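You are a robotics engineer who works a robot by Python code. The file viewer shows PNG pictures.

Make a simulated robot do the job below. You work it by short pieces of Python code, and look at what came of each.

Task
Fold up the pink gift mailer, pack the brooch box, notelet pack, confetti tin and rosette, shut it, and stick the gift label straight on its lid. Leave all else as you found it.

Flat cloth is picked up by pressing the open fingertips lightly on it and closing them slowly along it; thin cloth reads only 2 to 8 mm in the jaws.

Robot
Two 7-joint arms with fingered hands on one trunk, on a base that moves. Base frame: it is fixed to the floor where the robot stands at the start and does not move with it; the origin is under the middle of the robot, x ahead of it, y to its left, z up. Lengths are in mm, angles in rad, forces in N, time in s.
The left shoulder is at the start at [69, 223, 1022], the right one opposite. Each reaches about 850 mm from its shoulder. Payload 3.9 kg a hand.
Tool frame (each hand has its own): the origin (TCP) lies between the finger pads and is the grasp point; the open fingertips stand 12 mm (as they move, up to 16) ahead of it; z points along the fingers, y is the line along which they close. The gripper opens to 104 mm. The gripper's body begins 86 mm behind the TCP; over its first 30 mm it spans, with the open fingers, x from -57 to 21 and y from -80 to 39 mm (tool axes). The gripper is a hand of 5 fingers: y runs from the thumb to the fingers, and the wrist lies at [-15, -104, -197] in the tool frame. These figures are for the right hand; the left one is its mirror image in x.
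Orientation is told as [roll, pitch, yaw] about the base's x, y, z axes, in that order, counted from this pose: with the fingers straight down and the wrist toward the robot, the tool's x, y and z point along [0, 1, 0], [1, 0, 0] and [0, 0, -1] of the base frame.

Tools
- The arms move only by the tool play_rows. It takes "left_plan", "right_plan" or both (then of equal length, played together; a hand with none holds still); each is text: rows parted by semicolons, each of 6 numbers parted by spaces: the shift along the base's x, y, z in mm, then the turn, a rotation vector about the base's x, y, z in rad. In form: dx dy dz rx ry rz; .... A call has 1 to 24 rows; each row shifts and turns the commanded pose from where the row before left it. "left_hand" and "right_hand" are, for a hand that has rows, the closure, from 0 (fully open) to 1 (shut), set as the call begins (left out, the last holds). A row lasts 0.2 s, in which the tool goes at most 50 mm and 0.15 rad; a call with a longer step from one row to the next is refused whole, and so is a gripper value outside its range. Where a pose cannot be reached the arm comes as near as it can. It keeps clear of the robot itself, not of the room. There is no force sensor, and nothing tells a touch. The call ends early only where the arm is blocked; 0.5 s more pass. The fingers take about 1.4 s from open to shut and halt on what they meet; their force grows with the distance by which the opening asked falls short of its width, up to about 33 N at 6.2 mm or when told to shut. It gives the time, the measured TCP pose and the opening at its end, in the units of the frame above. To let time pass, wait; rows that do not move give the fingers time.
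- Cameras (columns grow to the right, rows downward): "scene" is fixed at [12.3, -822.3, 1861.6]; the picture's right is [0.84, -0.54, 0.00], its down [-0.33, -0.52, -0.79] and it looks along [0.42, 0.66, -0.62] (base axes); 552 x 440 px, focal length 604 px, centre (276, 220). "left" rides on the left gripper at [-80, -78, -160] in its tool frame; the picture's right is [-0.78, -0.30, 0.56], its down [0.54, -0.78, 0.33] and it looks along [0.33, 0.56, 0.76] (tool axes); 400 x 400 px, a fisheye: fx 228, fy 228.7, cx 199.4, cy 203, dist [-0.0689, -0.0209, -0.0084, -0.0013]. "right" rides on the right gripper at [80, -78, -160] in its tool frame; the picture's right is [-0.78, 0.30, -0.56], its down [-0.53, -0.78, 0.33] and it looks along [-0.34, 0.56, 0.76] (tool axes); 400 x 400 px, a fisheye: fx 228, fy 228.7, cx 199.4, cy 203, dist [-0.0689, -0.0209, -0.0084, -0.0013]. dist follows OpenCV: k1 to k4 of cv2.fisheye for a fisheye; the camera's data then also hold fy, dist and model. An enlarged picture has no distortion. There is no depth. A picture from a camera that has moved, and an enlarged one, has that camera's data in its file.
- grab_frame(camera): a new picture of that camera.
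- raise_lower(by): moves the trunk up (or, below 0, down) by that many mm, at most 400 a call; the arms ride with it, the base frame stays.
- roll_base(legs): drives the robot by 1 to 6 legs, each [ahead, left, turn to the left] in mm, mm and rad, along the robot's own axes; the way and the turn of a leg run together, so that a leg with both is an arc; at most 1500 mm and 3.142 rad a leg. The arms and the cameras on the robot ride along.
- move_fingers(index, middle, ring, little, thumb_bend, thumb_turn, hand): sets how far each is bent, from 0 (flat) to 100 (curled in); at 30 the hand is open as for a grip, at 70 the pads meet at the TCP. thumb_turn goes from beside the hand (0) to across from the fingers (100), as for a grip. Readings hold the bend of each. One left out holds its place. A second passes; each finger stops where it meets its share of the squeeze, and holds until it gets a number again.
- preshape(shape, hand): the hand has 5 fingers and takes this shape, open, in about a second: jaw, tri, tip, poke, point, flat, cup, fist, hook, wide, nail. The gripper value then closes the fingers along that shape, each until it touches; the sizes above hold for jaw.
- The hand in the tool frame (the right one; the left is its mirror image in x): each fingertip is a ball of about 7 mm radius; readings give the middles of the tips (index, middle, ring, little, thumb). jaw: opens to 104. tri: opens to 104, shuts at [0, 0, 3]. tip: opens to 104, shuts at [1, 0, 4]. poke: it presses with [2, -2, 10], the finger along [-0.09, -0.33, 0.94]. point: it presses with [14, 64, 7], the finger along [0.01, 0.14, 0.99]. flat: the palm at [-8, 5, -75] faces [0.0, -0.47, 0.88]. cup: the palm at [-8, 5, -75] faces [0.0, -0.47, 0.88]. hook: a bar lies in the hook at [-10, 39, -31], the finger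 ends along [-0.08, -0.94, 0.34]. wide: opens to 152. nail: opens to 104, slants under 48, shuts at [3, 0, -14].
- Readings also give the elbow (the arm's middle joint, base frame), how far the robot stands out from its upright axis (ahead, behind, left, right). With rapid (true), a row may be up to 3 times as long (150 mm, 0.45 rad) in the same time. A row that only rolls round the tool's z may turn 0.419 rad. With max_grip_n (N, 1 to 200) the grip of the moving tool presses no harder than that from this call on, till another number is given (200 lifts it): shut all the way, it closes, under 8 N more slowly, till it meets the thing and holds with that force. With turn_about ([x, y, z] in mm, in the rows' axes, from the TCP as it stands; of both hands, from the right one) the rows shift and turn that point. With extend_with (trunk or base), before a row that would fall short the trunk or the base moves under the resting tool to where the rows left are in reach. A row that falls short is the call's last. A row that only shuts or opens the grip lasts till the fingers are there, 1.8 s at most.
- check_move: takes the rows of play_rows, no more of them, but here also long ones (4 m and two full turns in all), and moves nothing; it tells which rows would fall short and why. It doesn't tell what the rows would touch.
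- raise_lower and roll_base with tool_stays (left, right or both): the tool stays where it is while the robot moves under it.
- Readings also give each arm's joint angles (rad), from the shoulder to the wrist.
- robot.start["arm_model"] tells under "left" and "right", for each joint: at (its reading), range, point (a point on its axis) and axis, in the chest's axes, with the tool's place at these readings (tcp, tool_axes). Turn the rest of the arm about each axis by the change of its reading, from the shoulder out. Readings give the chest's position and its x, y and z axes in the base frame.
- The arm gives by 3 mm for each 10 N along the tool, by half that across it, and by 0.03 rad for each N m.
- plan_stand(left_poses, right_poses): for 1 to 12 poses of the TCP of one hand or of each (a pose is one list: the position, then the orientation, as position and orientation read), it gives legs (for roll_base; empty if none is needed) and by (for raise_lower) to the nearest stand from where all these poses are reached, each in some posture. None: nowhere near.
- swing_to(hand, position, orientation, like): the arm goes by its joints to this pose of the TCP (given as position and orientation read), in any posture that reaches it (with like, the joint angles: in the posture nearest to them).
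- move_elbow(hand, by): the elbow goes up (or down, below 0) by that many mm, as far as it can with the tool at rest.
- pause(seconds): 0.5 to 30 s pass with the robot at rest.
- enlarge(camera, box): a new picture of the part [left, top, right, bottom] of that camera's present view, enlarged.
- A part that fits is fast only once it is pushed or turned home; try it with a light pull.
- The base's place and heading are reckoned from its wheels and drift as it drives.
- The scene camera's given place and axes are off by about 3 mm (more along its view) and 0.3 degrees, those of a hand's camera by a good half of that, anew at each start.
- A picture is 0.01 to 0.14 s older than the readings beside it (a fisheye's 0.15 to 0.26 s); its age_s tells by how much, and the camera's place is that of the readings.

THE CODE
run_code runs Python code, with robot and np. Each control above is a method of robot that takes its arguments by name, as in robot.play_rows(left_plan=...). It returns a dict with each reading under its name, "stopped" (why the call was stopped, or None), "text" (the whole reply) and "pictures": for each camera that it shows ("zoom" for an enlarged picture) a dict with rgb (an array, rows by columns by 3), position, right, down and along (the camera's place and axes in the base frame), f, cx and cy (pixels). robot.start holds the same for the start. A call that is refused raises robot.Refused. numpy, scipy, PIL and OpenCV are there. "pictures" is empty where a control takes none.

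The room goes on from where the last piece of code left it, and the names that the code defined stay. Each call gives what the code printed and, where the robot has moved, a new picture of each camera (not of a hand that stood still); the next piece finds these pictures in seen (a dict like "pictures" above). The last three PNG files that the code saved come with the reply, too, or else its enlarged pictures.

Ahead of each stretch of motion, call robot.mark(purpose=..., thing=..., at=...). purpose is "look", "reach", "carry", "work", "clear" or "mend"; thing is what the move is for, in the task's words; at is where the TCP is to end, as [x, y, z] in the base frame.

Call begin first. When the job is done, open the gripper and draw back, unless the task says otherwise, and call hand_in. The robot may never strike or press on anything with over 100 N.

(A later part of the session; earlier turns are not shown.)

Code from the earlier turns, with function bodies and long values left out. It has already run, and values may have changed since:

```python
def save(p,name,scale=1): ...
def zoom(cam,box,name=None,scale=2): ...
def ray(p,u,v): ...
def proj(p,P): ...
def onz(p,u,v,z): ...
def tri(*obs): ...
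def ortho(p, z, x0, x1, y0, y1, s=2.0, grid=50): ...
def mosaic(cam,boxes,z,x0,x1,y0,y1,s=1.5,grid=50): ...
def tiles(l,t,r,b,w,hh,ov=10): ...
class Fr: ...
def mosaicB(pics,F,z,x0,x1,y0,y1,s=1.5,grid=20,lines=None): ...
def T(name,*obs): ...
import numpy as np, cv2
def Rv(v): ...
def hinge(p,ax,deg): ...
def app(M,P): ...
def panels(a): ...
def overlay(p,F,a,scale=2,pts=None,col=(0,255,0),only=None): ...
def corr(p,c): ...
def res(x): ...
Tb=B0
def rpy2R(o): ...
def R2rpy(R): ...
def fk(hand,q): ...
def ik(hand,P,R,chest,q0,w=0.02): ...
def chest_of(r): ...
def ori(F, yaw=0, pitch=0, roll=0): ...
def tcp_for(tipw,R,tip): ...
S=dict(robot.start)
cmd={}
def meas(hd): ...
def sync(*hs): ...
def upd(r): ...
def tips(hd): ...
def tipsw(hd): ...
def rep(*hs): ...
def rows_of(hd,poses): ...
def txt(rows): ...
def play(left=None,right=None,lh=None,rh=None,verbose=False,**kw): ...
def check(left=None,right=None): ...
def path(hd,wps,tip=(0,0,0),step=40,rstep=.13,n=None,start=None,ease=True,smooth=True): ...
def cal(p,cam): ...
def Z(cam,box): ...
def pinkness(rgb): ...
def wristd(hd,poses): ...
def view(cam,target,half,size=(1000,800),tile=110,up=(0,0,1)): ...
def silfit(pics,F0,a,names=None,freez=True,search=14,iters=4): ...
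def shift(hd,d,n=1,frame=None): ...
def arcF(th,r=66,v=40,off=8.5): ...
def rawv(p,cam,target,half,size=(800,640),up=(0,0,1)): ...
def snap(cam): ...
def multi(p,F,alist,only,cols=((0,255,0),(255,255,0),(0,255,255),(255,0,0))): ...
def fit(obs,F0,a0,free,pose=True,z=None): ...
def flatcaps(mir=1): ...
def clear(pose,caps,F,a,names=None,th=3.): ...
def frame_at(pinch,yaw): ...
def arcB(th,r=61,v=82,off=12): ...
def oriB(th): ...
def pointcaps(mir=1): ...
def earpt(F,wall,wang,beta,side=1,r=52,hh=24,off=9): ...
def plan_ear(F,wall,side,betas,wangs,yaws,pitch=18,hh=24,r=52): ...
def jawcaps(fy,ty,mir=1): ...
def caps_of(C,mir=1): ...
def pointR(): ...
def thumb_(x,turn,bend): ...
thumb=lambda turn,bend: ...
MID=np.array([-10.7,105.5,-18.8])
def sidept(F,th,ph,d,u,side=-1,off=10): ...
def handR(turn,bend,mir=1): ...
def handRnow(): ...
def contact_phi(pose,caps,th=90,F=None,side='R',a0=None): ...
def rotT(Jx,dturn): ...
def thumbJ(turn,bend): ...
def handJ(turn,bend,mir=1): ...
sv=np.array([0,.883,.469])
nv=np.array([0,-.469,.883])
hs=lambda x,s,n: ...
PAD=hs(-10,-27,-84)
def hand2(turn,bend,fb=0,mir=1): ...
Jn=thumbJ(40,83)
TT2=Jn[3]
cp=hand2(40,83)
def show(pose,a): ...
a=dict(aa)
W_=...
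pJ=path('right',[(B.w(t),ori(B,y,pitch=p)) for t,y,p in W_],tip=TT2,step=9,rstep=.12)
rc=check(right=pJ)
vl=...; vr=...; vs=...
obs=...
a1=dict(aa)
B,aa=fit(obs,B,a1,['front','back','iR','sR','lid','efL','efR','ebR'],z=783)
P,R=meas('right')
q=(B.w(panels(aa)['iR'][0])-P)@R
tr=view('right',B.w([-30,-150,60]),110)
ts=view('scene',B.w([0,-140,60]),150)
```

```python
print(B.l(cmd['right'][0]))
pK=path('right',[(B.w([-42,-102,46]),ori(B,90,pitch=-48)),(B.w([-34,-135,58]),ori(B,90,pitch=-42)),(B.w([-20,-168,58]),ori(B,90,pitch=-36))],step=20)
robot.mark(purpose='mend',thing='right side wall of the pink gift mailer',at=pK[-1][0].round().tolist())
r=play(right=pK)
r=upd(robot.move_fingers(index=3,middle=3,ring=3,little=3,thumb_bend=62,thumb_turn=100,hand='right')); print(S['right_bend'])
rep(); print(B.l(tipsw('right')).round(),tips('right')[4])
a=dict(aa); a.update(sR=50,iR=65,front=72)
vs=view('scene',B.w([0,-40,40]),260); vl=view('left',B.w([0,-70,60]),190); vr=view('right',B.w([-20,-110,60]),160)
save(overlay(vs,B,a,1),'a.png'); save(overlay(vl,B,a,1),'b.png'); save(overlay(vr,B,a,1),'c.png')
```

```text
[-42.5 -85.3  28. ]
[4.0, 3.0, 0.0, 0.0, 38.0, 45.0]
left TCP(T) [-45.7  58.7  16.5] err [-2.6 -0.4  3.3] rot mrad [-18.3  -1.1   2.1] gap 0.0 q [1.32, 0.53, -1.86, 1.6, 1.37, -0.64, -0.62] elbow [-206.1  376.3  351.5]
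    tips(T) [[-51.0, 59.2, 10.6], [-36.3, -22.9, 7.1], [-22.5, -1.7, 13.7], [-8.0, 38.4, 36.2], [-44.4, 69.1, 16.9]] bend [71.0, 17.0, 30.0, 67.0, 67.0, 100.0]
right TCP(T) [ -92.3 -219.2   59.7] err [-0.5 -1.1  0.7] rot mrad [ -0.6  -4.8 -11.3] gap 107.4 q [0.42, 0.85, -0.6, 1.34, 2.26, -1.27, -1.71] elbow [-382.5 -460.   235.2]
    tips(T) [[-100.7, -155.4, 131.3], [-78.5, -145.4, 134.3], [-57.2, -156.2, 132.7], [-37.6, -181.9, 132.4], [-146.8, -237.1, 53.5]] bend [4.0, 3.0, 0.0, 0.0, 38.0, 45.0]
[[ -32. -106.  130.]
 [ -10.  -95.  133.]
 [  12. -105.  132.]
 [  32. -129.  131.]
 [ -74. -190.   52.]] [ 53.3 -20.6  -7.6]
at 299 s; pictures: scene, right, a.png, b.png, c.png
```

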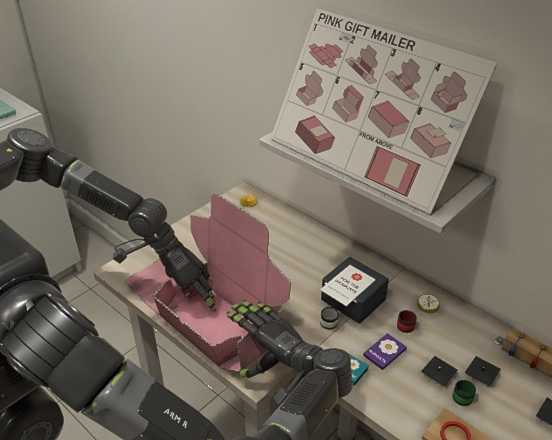

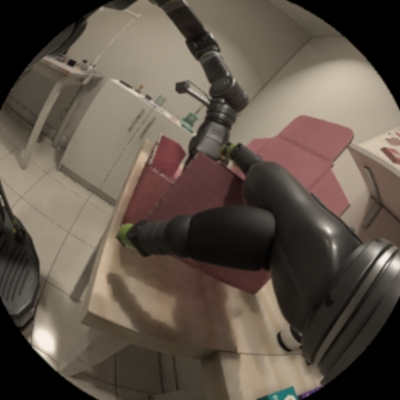

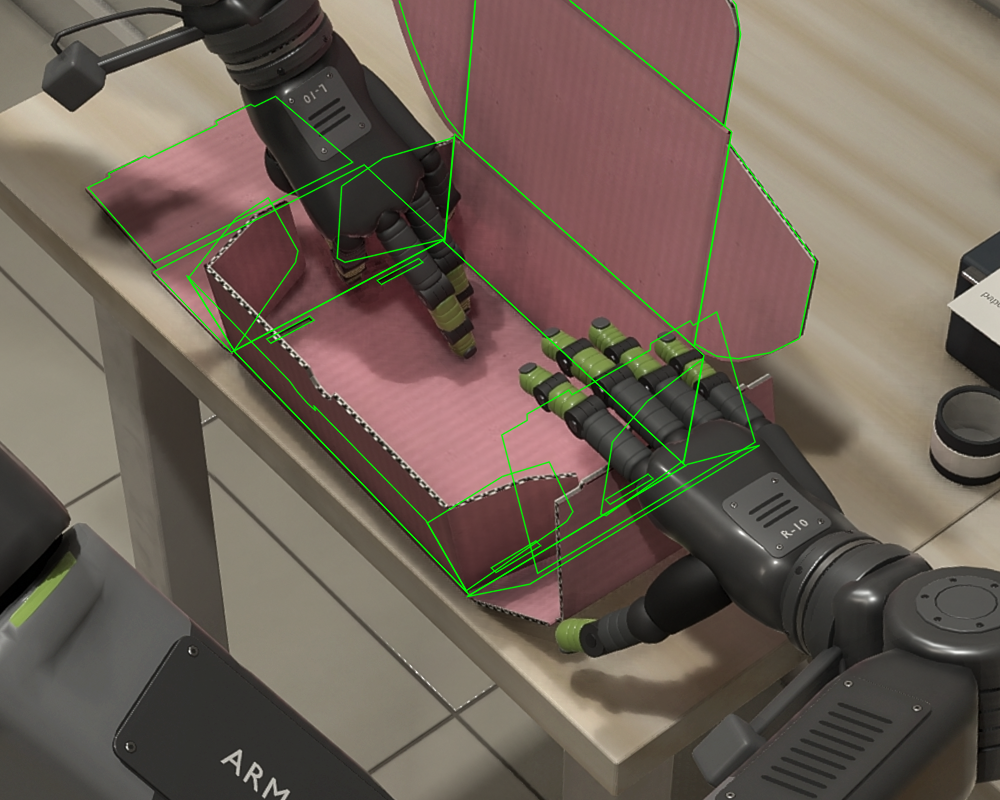

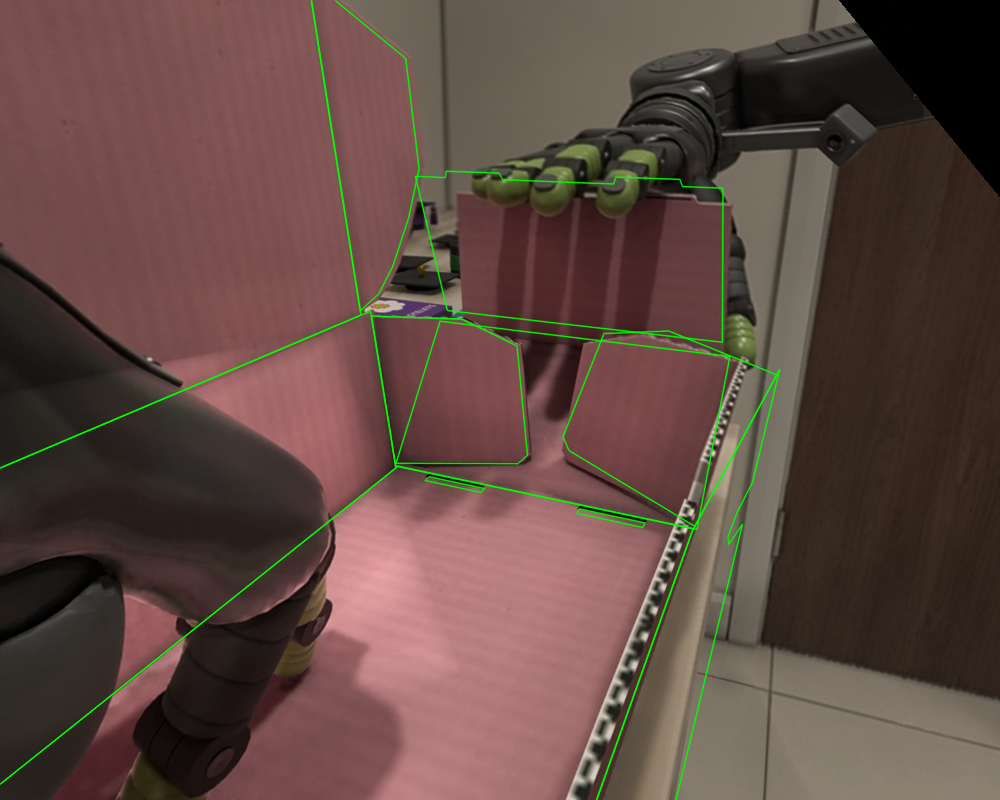

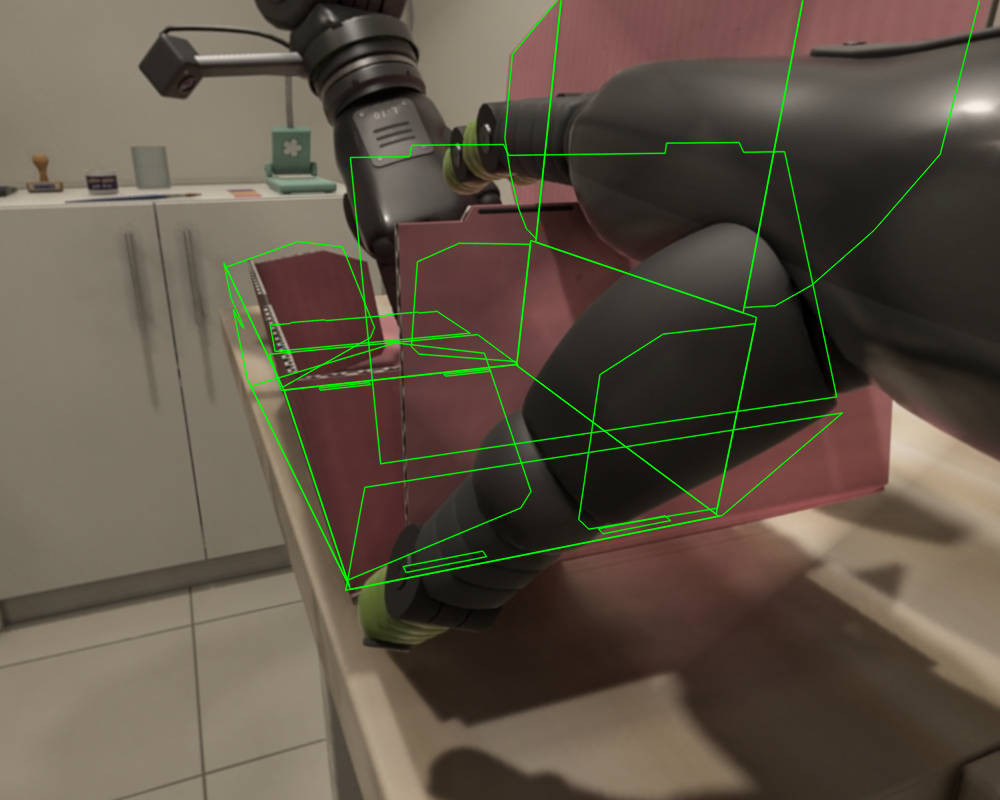

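```python
pM=path('right',[(B.w([-12,-184,72]),ori(B,90,pitch=-36)),(B.w([-7,-196,80]),ori(B,90,pitch=-36))],n=4)
r=play(right=pM); print(S['right_bend'],tips('right')[4])
if S['right_bend'][5]<90: r=upd(robot.pause(seconds=.5)); print(S['right_bend'],tips('right')[4])
if S['right_bend'][5]>=90:
    ty=tips('right')[4][1]; d=-19-ty; print('d',d)
    W_=[((-6,-150,80),-36),((-5,-120,79),-34),((-5,-106+d*.87,75),-30),((-5,-102+d,62),-15),((-5,-100+d,50),-1)]
    pN=path('right',[(B.w(t),ori(B,90,pitch=p)) for t,p in W_],step=16,rstep=.11); print(len(pN))
    robot.mark(purpose='work',thing='right side wall of the pink gift mailer',at=pN[-1][0].round().tolist())
    r=play(right=pN)
rep(); print(B.l(tipsw('right')).round(),tips('right')[4])
a=dict(aa); a.update(sR=89,iR=90,front=82,efR=89,ebR=89)
vs=view('scene',B.w([0,-40,40]),260); vl=view('left',B.w([0,-70,60]),190); vr=view('right',B.w([-20,-100,60]),140)
save(overlay(vs,B,a,1),'a.png'); save(overlay(vl,B,a,1),'b.png'); save(overlay(vr,B,a,1),'c.png')
```

```text
[4.0, 3.0, 0.0, 2.0, 39.0, 52.0] [ 44.6 -19.   -4.2]
[4.0, 3.0, 0.0, 2.0, 38.0, 54.0] [ 41.4 -19.8  -2.6]
left TCP(T) [-45.6  58.6  16.5] err [-2.6 -0.5  3.3] rot mrad [-18.3  -1.1   2.1] gap 0.0 q [1.32, 0.53, -1.86, 1.6, 1.37, -0.64, -0.62] elbow [-206.1  376.3  351.5]
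    tips(T) [[-50.9, 59.1, 10.6], [-36.2, -23.0, 7.1], [-22.5, -1.8, 13.7], [-7.9, 38.3, 36.2], [-44.4, 68.9, 16.9]] bend [71.0, 17.0, 30.0, 67.0, 67.0, 100.0]
right TCP(T) [ -79.2 -248.2   82.4] err [ 1.  -1.5  1.4] rot mrad [ -0.6  -4.8 -11.3] gap 103.1 q [0.47, 0.88, -0.58, 1.28, 2.28, -1.35, -1.7] elbow [-369.8 -466.9  247.4]
    tips(T) [[-87.5, -184.5, 154.0], [-65.3, -174.5, 157.0], [-43.8, -185.5, 157.1], [-25.9, -210.8, 154.1], [-121.5, -263.3, 72.7]] bend [4.0, 3.0, 0.0, 2.0, 38.0, 54.0]
[[ -17. -134.  153.]
 [   4. -123.  156.]
 [  26. -133.  156.]
 [  46. -158.  153.]
 [ -48. -215.   72.]] [ 41.4 -19.8  -2.6]
at 301 s; pictures: scene, right, a.png, b.png, c.png
```

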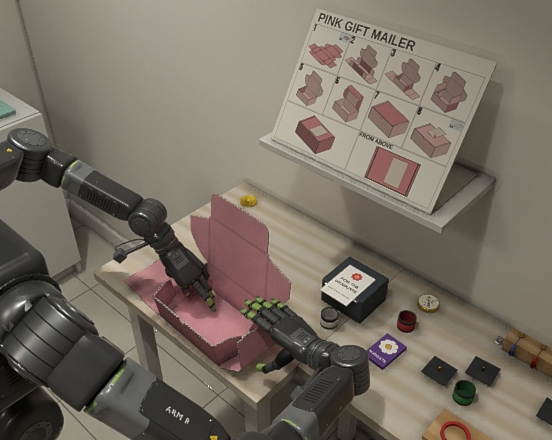

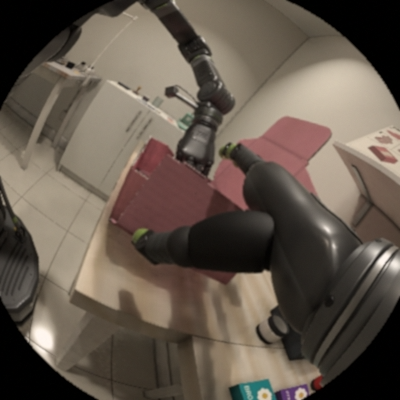

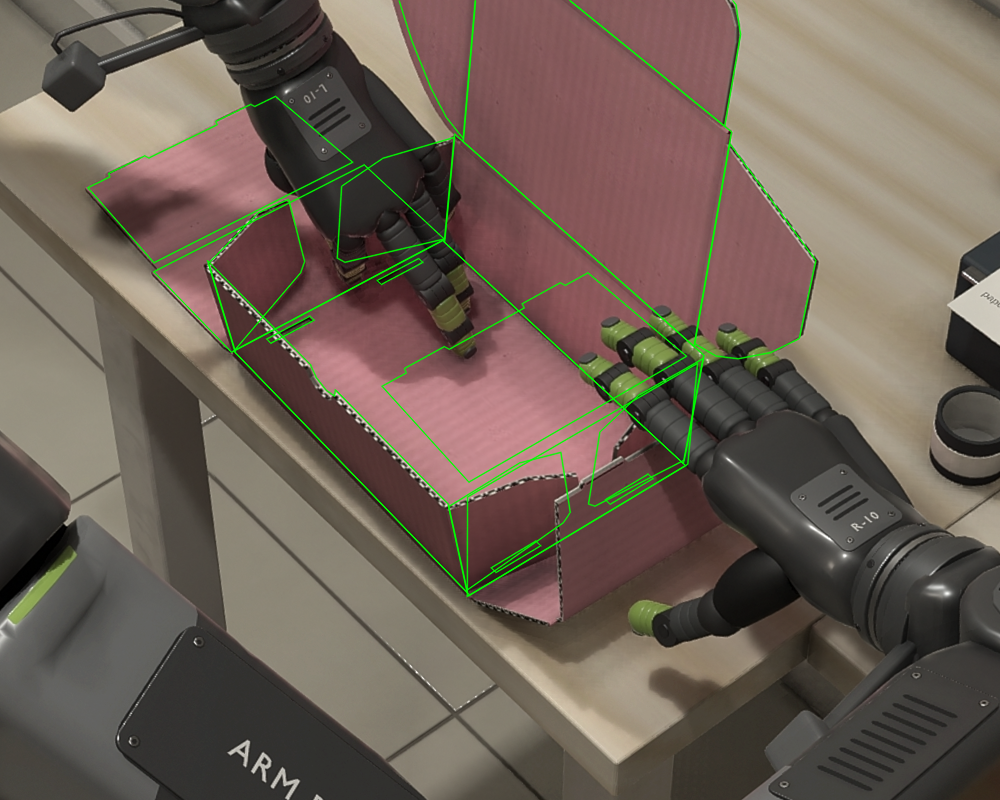

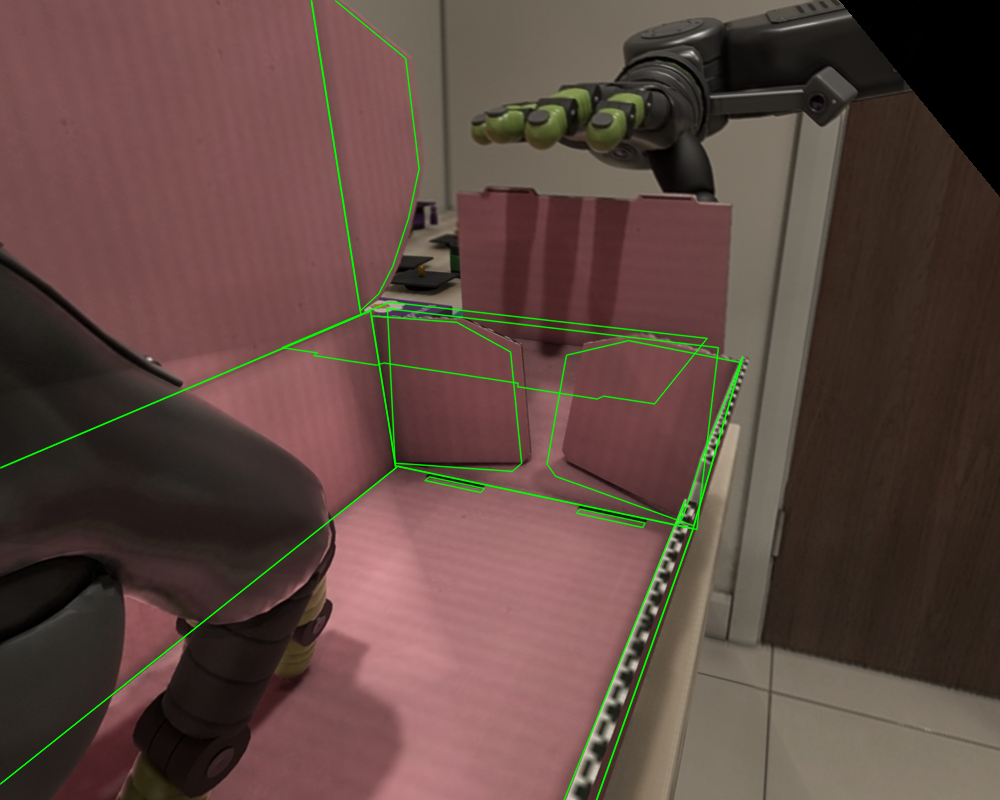

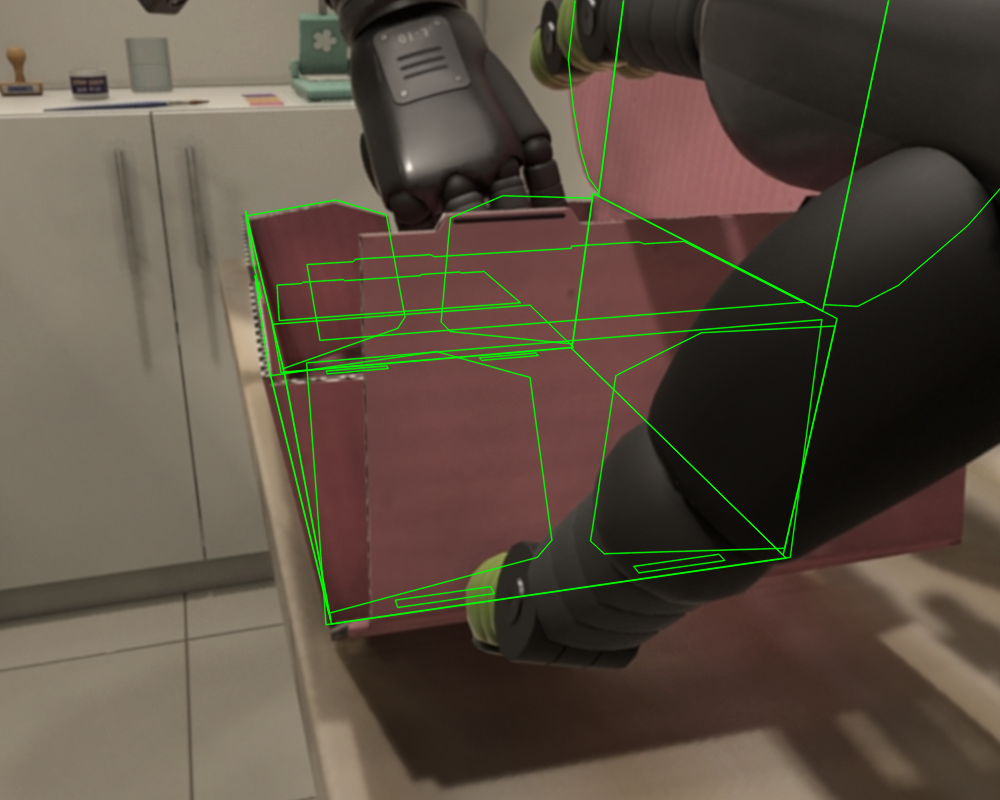

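```python
r=upd(robot.move_fingers(thumb_bend=30,thumb_turn=100,hand='right')); print(S['right_bend'],tips('right')[4])
if S['right_bend'][5]<85: r=upd(robot.pause(seconds=.5)); print(S['right_bend'],tips('right')[4])
r=upd(robot.move_fingers(thumb_bend=62,hand='right')); print(S['right_bend'],tips('right')[4])
if S['right_bend'][5]>=90 and S['right_bend'][4]>52:
    W_=[((-6,-150,80),-36),((-5,-120,79),-34),((-5,-106,75),-30),((-5,-102,62),-15),((-5,-100,50),-1)]
    pN=path('right',[(B.w(t),ori(B,90,pitch=p)) for t,p in W_],step=16,rstep=.11); print(len(pN))
    robot.mark(purpose='work',thing='right side wall of the pink gift mailer',at=pN[-1][0].round().tolist())
    r=play(right=pN)
rep(); print(B.l(tipsw('right')).round(),tips('right')[4])
a=dict(aa); a.update(sR=89,iR=90,front=82,efR=89,ebR=89)
vs=view('scene',B.w([0,-40,40]),260); vl=view('left',B.w([0,-70,60]),190); vr=view('right',B.w([-20,-100,60]),140)
save(overlay(vs,B,a,1),'a.png'); save(overlay(vl,B,a,1),'b.png'); save(overlay(vr,B,a,1),'c.png')
```

```text
[4.0, 3.0, 0.0, 4.0, 32.0, 100.0] [ -0.1 -59.9   1. ]
[4.0, 3.0, 0.0, 4.0, 32.0, 100.0] [ -1.9 -31.8   6.3]
left TCP(T) [-45.6  58.6  16.5] err [-2.6 -0.5  3.3] rot mrad [-18.3  -1.1   2.1] gap 0.0 q [1.32, 0.53, -1.86, 1.6, 1.37, -0.64, -0.62] elbow [-206.1  376.3  351.5]
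    tips(T) [[-50.9, 59.1, 10.6], [-36.2, -23.0, 7.1], [-22.5, -1.8, 13.7], [-7.9, 38.3, 36.2], [-44.4, 68.9, 16.9]] bend [71.0, 17.0, 30.0, 67.0, 67.0, 100.0]
right TCP(T) [ -79.3 -248.3   82.3] err [ 0.8 -1.6  1.3] rot mrad [ -0.5  -3.2 -10.1] gap 112.5 q [0.47, 0.88, -0.58, 1.28, 2.28, -1.35, -1.7] elbow [-369.8 -466.9  247.4]
    tips(T) [[-87.6, -184.6, 153.9], [-65.4, -174.6, 156.9], [-44.0, -185.0, 157.3], [-25.9, -210.8, 153.9], [-78.6, -270.4, 58.5]] bend [4.0, 3.0, 0.0, 4.0, 32.0, 100.0]
[[ -17. -134.  153.]
 [   4. -123.  156.]
 [  26. -133.  156.]
 [  45. -158.  153.]
 [  -4. -220.   58.]] [ -1.9 -31.8   6.3]
at 304 s; pictures: scene, right, a.png, b.png, c.png
```

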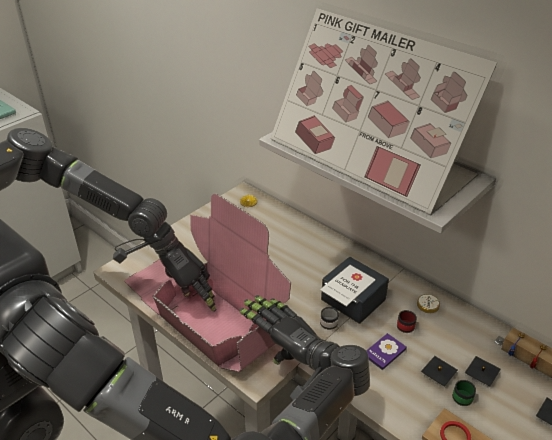

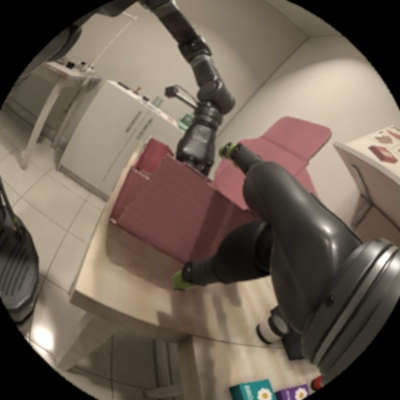

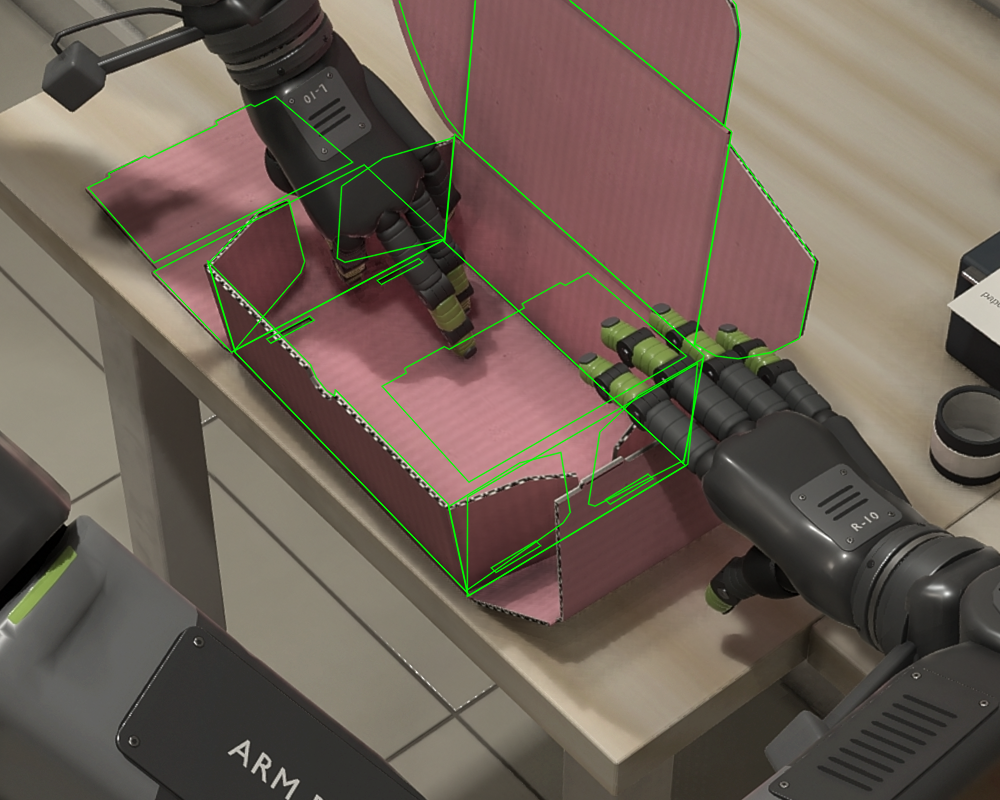

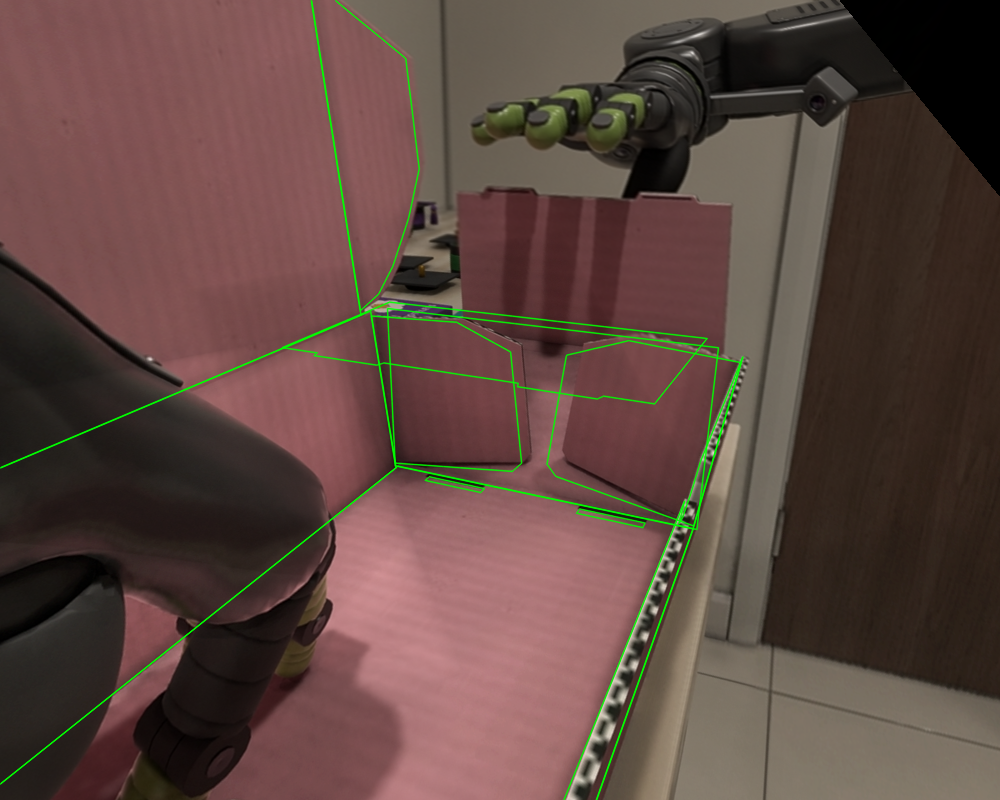

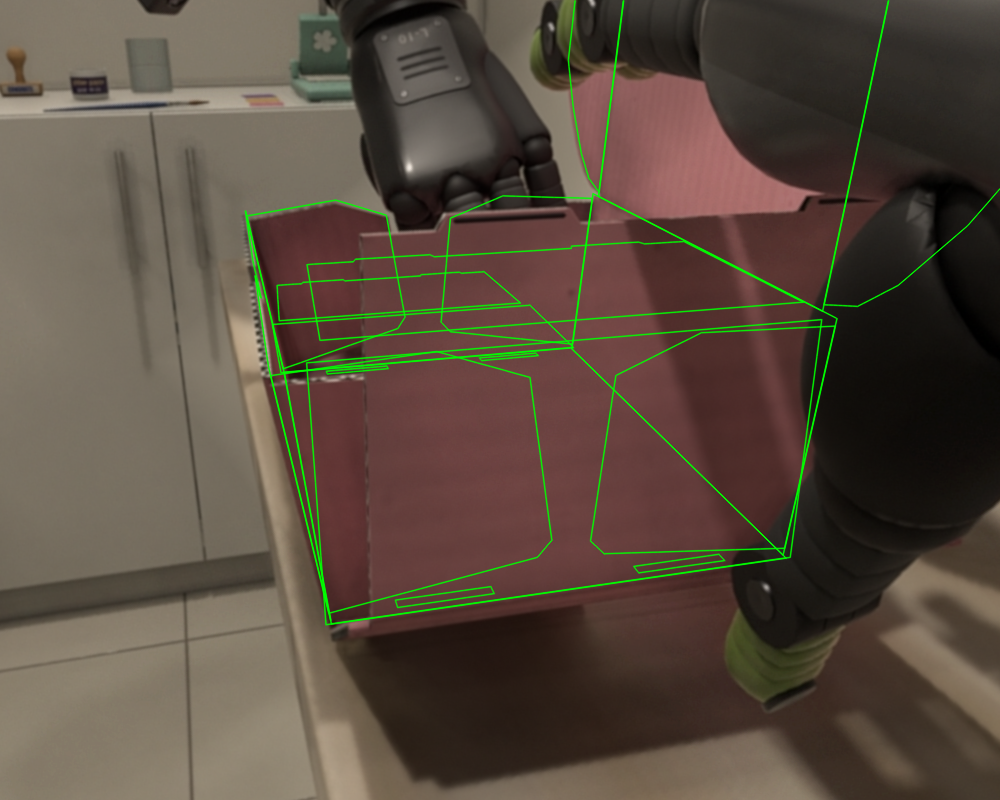

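```python
robot.mark(purpose='work',thing='right side wall of the pink gift mailer',at=B.w([-5,-100,50]).round().tolist())
pN=path('right',[(B.w([-6,-160,82]),ori(B,90,pitch=-36)),(B.w([-5,-128,81]),ori(B,90,pitch=-34))],step=18)
r=play(right=pN); ty=tips('right')[4][1]; d=-19-ty; print(tips('right')[4],d)
d=float(np.clip(d,-8,14))
W_=[((-5,-106+d*.87,75+d*.4),-30),((-5,-102+d,62),-15),((-5,-100+d,50),-1)]
pN=path('right',[(B.w(t),ori(B,90,pitch=p)) for t,p in W_],step=14,rstep=.11); print(len(pN))
r=play(right=pN)
rep(); print(B.l(tipsw('right')).round(),tips('right')[4])
a=dict(aa); a.update(sR=89,iR=90,front=82,efR=89,ebR=89)
vs=view('scene',B.w([0,-40,40]),260); vl=view('left',B.w([0,-70,60]),190); vr=view('right',B.w([-20,-100,60]),140)
save(overlay(vs,B,a,1),'a.png'); save(overlay(vl,B,a,1),'b.png'); save(overlay(vr,B,a,1),'c.png')
```

```text
[ -1.1 -47.    2.8] 28.0
9
left TCP(T) [-44.7  59.5  17.3] err [-1.6  0.4  4.1] rot mrad [-16.3  -1.2  -1.9] gap 0.0 q [1.32, 0.53, -1.86, 1.6, 1.37, -0.64, -0.62] elbow [-206.5  376.9  348.9]
    tips(T) [[-50.3, 58.4, 11.4], [-36.3, -21.2, 8.8], [-21.7, -1.0, 14.4], [-7.0, 39.0, 37.0], [-44.3, 70.8, 17.0]] bend [70.0, 18.0, 30.0, 67.0, 66.0, 100.0]
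right TCP(T) [ -70.5 -141.6   54.7] err [ 2.5 -4.7  3.7] rot mrad [-17.3 -16.2  -3. ] gap 138.5 q [0.79, 0.76, -1.01, 1.65, 1.51, -1.12, -0.91] elbow [-299.8 -433.9  266.4]
    tips(T) [[-77.8, -47.9, 75.5], [-55.7, -38.2, 71.6], [-34.1, -49.1, 76.1], [-16.0, -69.5, 89.6], [-80.1, -199.9, 55.3]] bend [4.0, 3.0, 3.0, 3.0, 10.0, 100.0]
[[ -14.    3.   74.]
 [   8.   13.   71.]
 [  30.    4.   75.]
 [  49.  -16.   89.]
 [  -9. -149.   54.]] [  6.7 -58.7  -0.8]
at 308 s; pictures: scene, right, a.png, b.png, c.png
```

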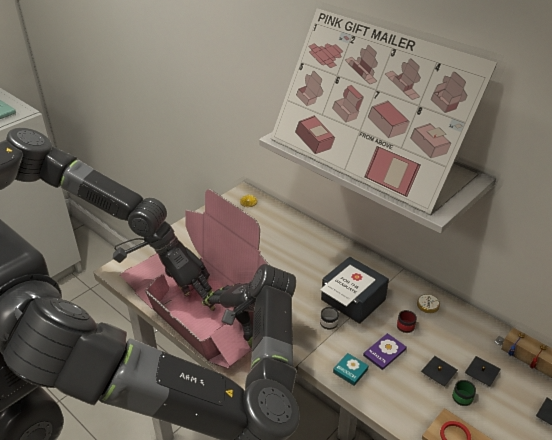

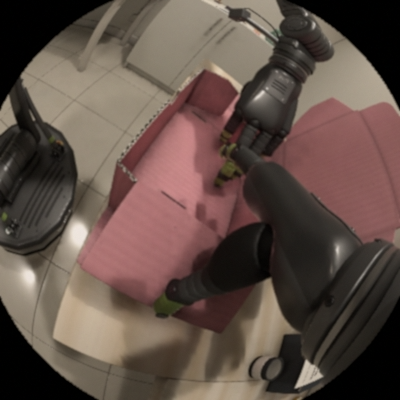

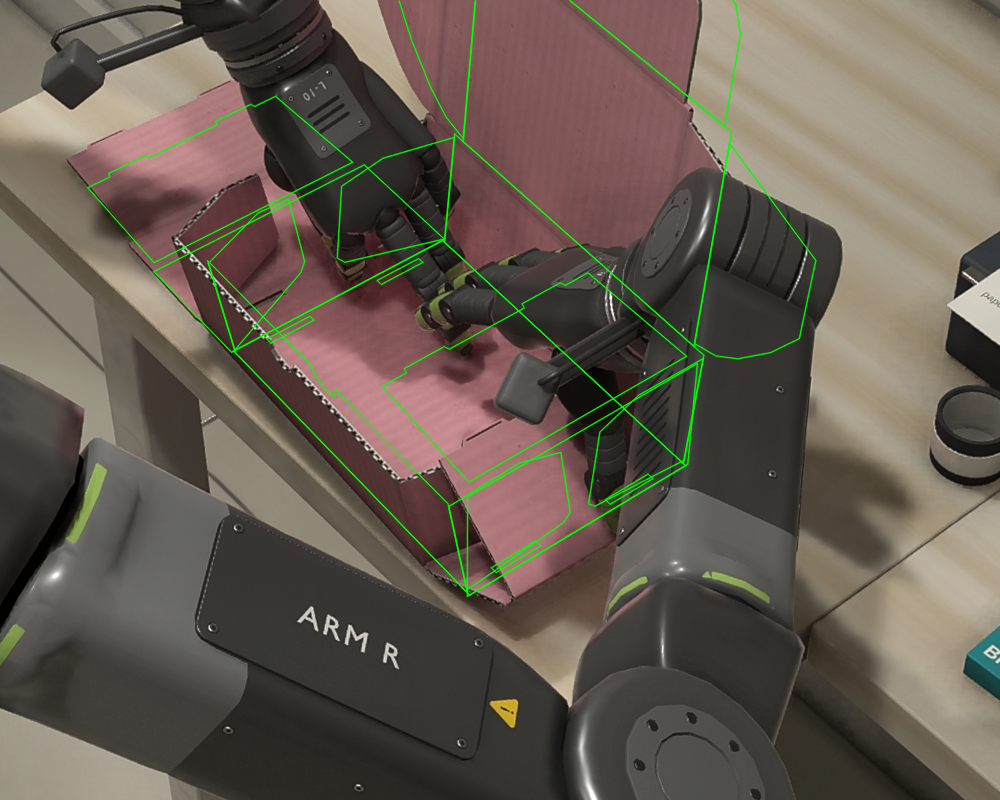

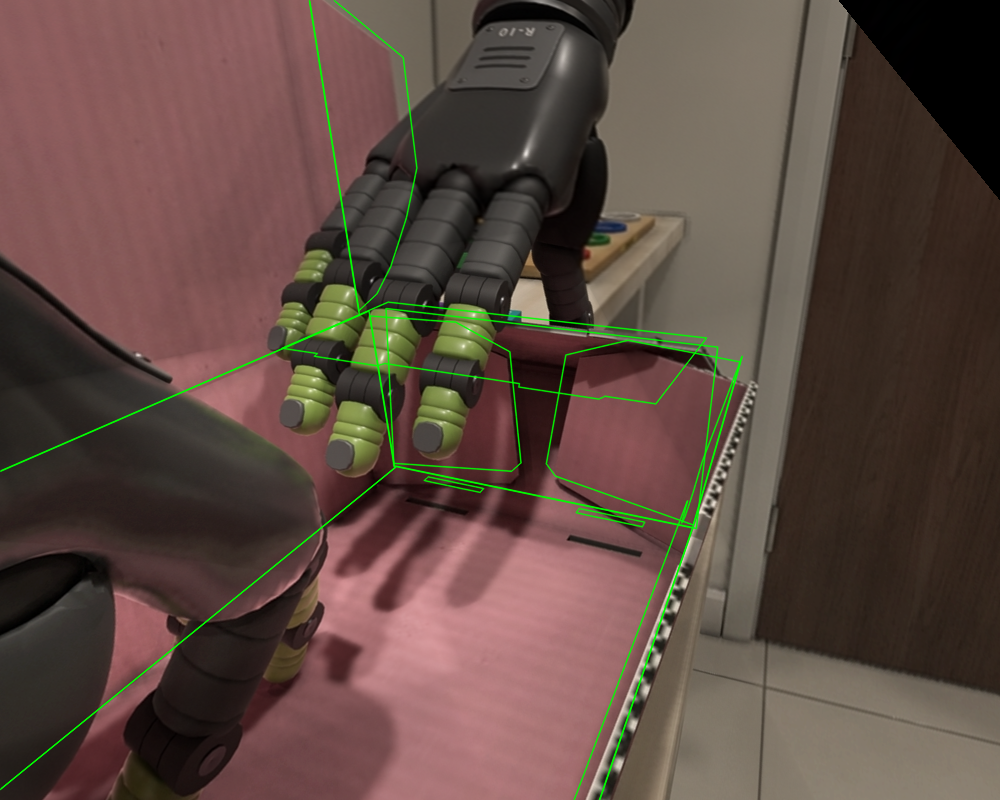

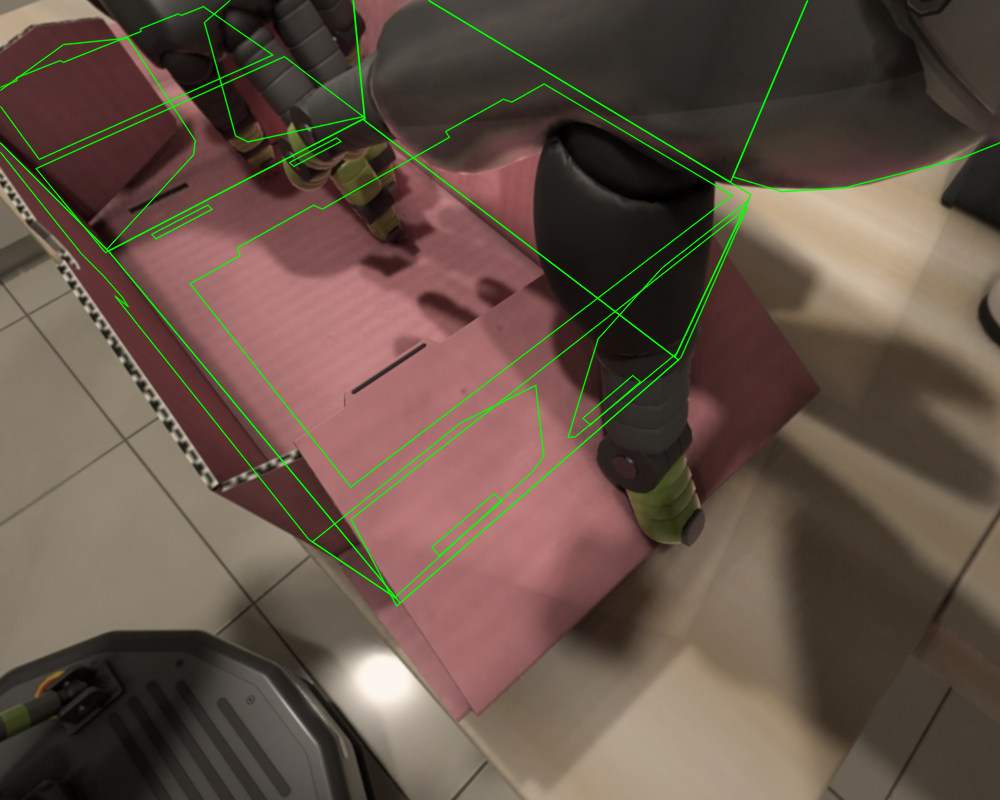

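```python
obs=[(vs,(67,161),'iL',11),(vs,(176,240),'front',2),(vs,(399,479),'front',8),(vs,(440,461),'iR',11),(vs,(513,598),'iR',0),(vs,(687,101),'lid',3),(vs,(259,176),'efL',3),(vs,(428,568),'base',0),(vs,(128,243),'sL',3),
(vr,(216,488),'front',8),(vr,(294,442),'iR',11),(vr,(478,712),'iR',0),(vr,(820,390),'iR',1),(vr,(92,222),'base',3),
(vl,(753,385),'front',8),(vl,(556,478),'efR',2),(vl,(520,470),'ebR',2)]
a1=dict(aa); a1.update(front=80,sR=30,iR=115,efR=75,ebR=80)
B,aa=fit(obs,B,a1,['front','back','iR','sR','lid','efL','efR','ebR'],z=783)
print(B.l(tipsw('right')).round(), B.l(tipsw('left')).round())
print('TCP',B.l(meas('right')[0])); print(np.round(panels(aa)['iR'][[0,11]]),np.round(panels(aa)['sR'][3]))
print('base corners T',Tb.l(B.w(panels(aa)['base'])).round())
tl=view('left',B.w([30,95,30]),90)
save(overlay(vs,B,aa,1),'a.png'); save(overlay(vr,B,aa,1),'b.png'); save(tl,'c.png')
```

```text
fit T [-66.2 -27.    1. ] yaw -4.04 {'front': 80.2, 'back': 81.9, 'ebL': 78.3, 'efL': 72.2, 'lid': 4.3, 'efR': 78.6, 'ebR': 77.3, 'sR': 28.2, 'iR': 119.6} res mm [1.  2.3 1.5 1.1 1.5 6.  0.8 0.8 1.8 1.5 0.1 1.9 4.2 5.8 2.2 1.5 0.2]
[[ -10.  -22.   74.]
 [  11.  -10.   71.]
 [  34.  -20.   75.]
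 [  53.  -39.   89.]
 [  -2. -173.   54.]] [[10. 86. 10.]
 [30.  8.  8.]
 [43. 29. 13.]
 [54. 70. 36.]
 [15. 99. 16.]]
TCP [   3.9 -114.6   53.7]
[[ -69. -177.   43.]
 [ -66. -113.   84.]] [ -73. -177.   37.]
base corners T [[-145. -129.    1.]
 [  -2. -139.    1.]
 [  13.   75.    1.]
 [-130.   85.    1.]]
at 308 s; pictures: a.png, b.png, c.png
```

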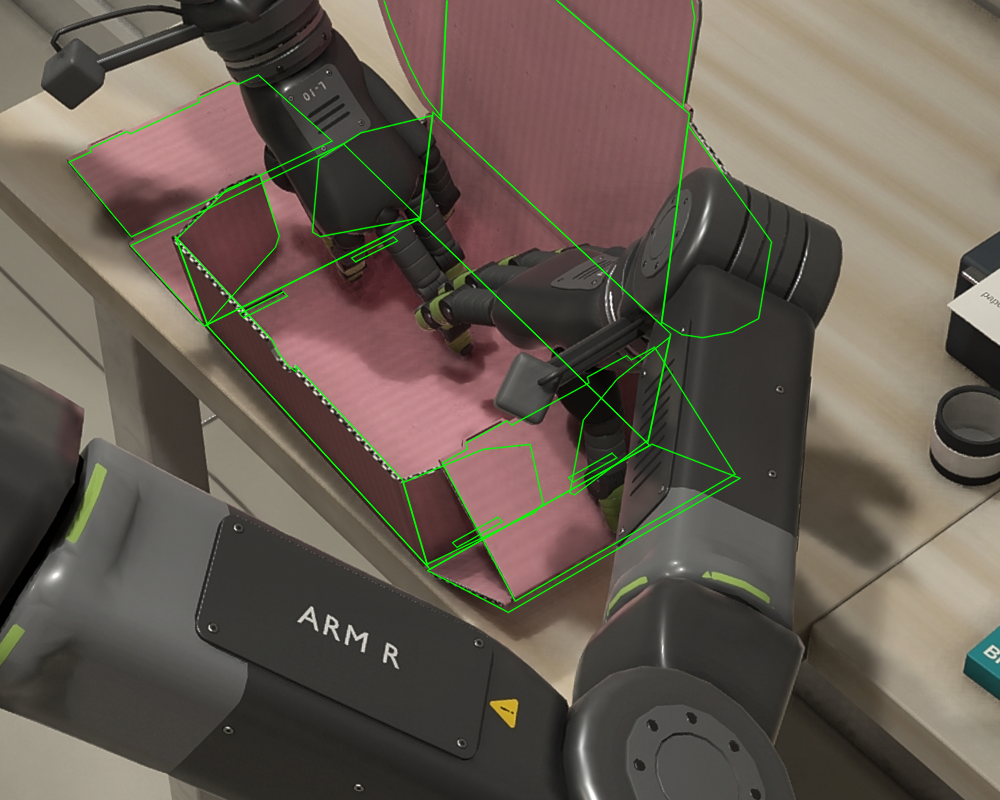

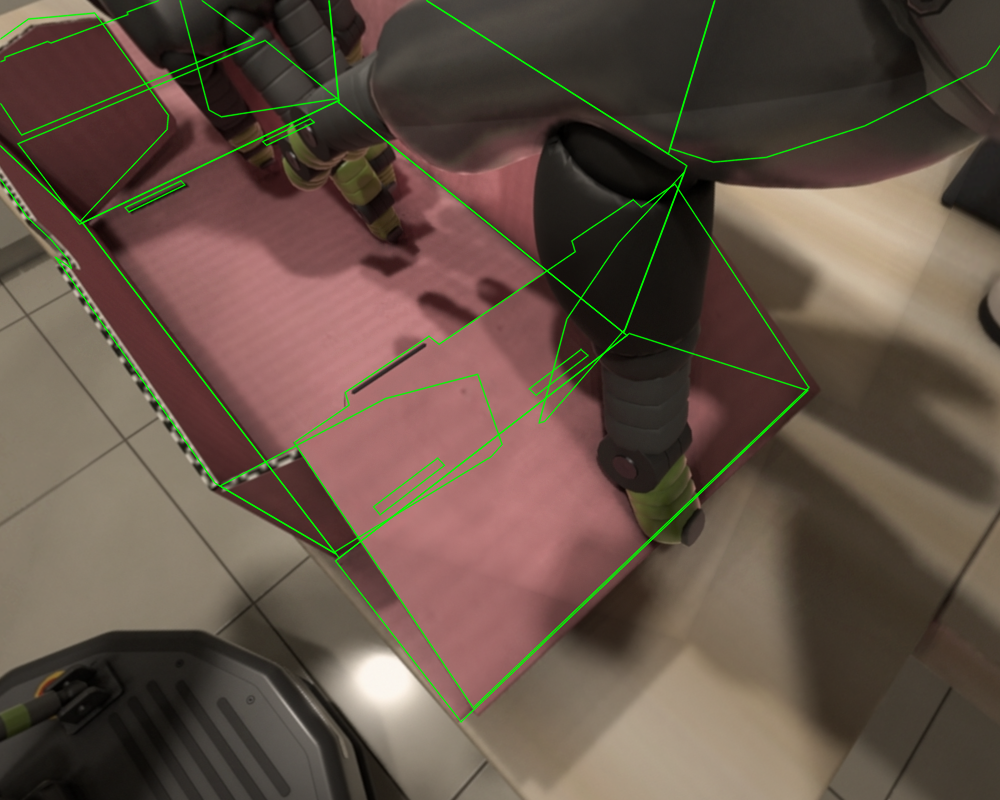

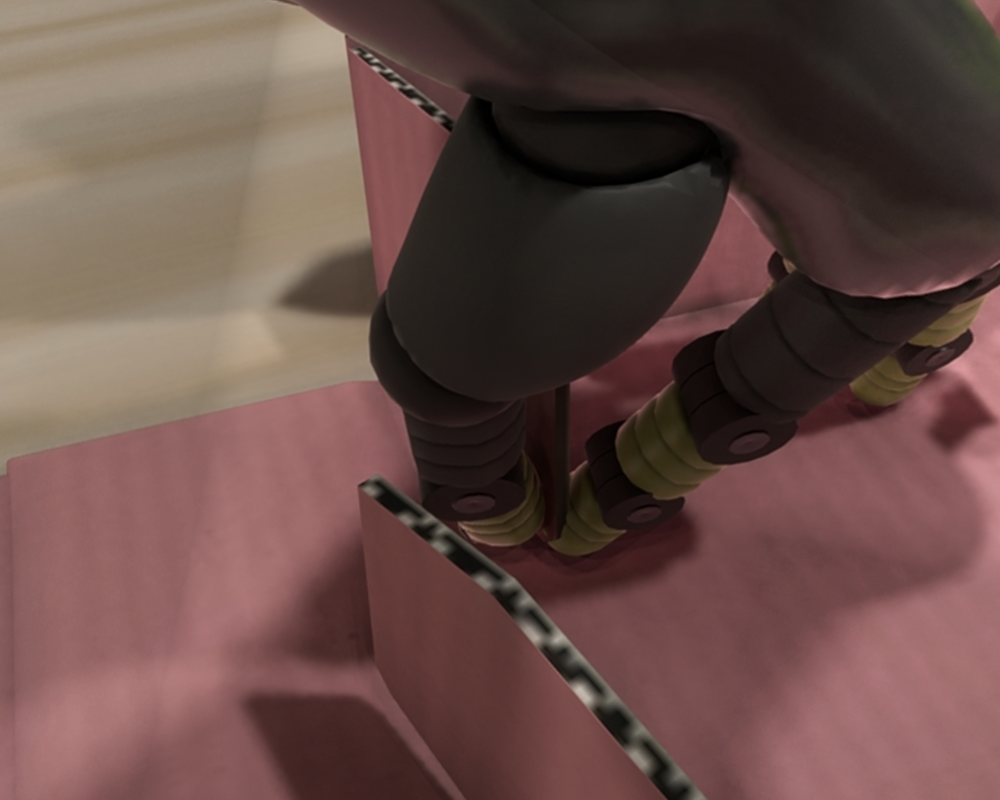

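```python
print(B.l(cmd['right'][0]))
pO=path('right',[(B.w([2,-132,70]),ori(B,90,pitch=-9)),(B.w([-3,-190,86]),ori(B,90,pitch=-32)),(B.w([-6,-238,78]),ori(B,90,pitch=-47))],step=30)
pO2=path('right',[(B.w([-6,-232,64]),ori(B,90,pitch=-52))],start=pO[-1],n=4)
TH=np.array([0,-37,6.])
def thw(th,d,u=-6): 
    t=np.radians(th); return B.w([u,-107.5-d*np.cos(t)-11.5*np.sin(t),d*np.sin(t)-11.5*np.cos(t)])
W_=[(B.w([-6,-205,25]),-52),(thw(28,77),-52),(thw(45,70),-50),(thw(60,65),-47),(thw(75,62),-44),(thw(90,60),-40)]
pP=path('right',[(p,ori(B,90,pitch=q)) for p,q in W_],tip=TH,step=14,start=pO2[-1])
print(len(pO),len(pP),wristd('right',pO+pO2+pP)); rc=check(right=pO+pO2+pP)
if 'every row' in rc['text']:
    robot.mark(purpose='mend',thing='right side wall of the pink gift mailer',at=pO2[-1][0].round().tolist())
    r=play(right=pO); r=play(right=pO2,rh=.44); rep(); print(tips('right'),B.l(tipsw('right')).round())
    a=dict(aa); a.update(sR=28,iR=64)
    vs=view('scene',B.w([0,-60,40]),280); vl=view('left',B.w([0,-70,60]),190); vr=view('right',B.w([-20,-150,60]),140)
    save(overlay(vs,B,a,1),'a.png'); save(overlay(vl,B,a,1),'b.png'); save(overlay(vr,B,a,1),'c.png')
```

```text
[   1.  -110.1   50. ]
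8 12 [462, 464, 472, 484, 500, 520, 544, 558, 561, 566, 572, 575, 574, 570, 567, 563, 558, 554, 543, 532, 520, 510, 499, 495]
every row is in reach
right fingertips at the last pose, as now bent (base frame): [[388.0, 60.0, 948.0], [408.0, 75.0, 951.0], [431.0, 69.0, 949.0], [455.0, 50.0, 946.0], [412.0, -40.0, 835.0]]
left TCP(T) [-44.3  58.7  18.1] err [-1.2 -0.4  4.9] rot mrad [-14.3  -0.4  -1.7] gap 0.0 q [1.32, 0.53, -1.86, 1.6, 1.37, -0.64, -0.62] elbow [-203.4  374.1  349.6]
    tips(T) [[-49.9, 57.6, 12.2], [-35.9, -22.1, 8.5], [-21.3, -1.8, 15.1], [-6.6, 38.1, 37.7], [-43.9, 70.0, 17.8]] bend [70.0, 17.0, 30.0, 67.0, 66.0, 100.0]
right TCP(T) [ -88.6 -258.5   65.1] err [-0.1 -0.5  0.1] rot mrad [  1.4  -0.1 -10.4] gap 59.2 q [0.43, 0.78, -0.55, 1.0, 2.5, -1.56, -1.92] elbow [-368.2 -442.   219.3]
    tips(T) [[-92.8, -231.4, 91.2], [-74.9, -233.9, 91.4], [-58.8, -238.1, 94.0], [-44.5, -247.2, 102.7], [-89.3, -277.8, 34.8]] bend [48.0, 47.0, 48.0, 48.0, 47.0, 100.0]
[[  6.3  37.    5. ]
 [-11.7  36.5   4.1]
 [-28.1  36.8   0.2]
 [-43.1  38.8 -11.4]
 [ -0.9 -35.8   3.4]] [[ -12. -206.   90.]
 [   6. -207.   90.]
 [  22. -210.   93.]
 [  37. -218.  102.]
 [  -5. -252.   34.]]
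at 312 s; pictures: scene, right, a.png, b.png, c.png
```

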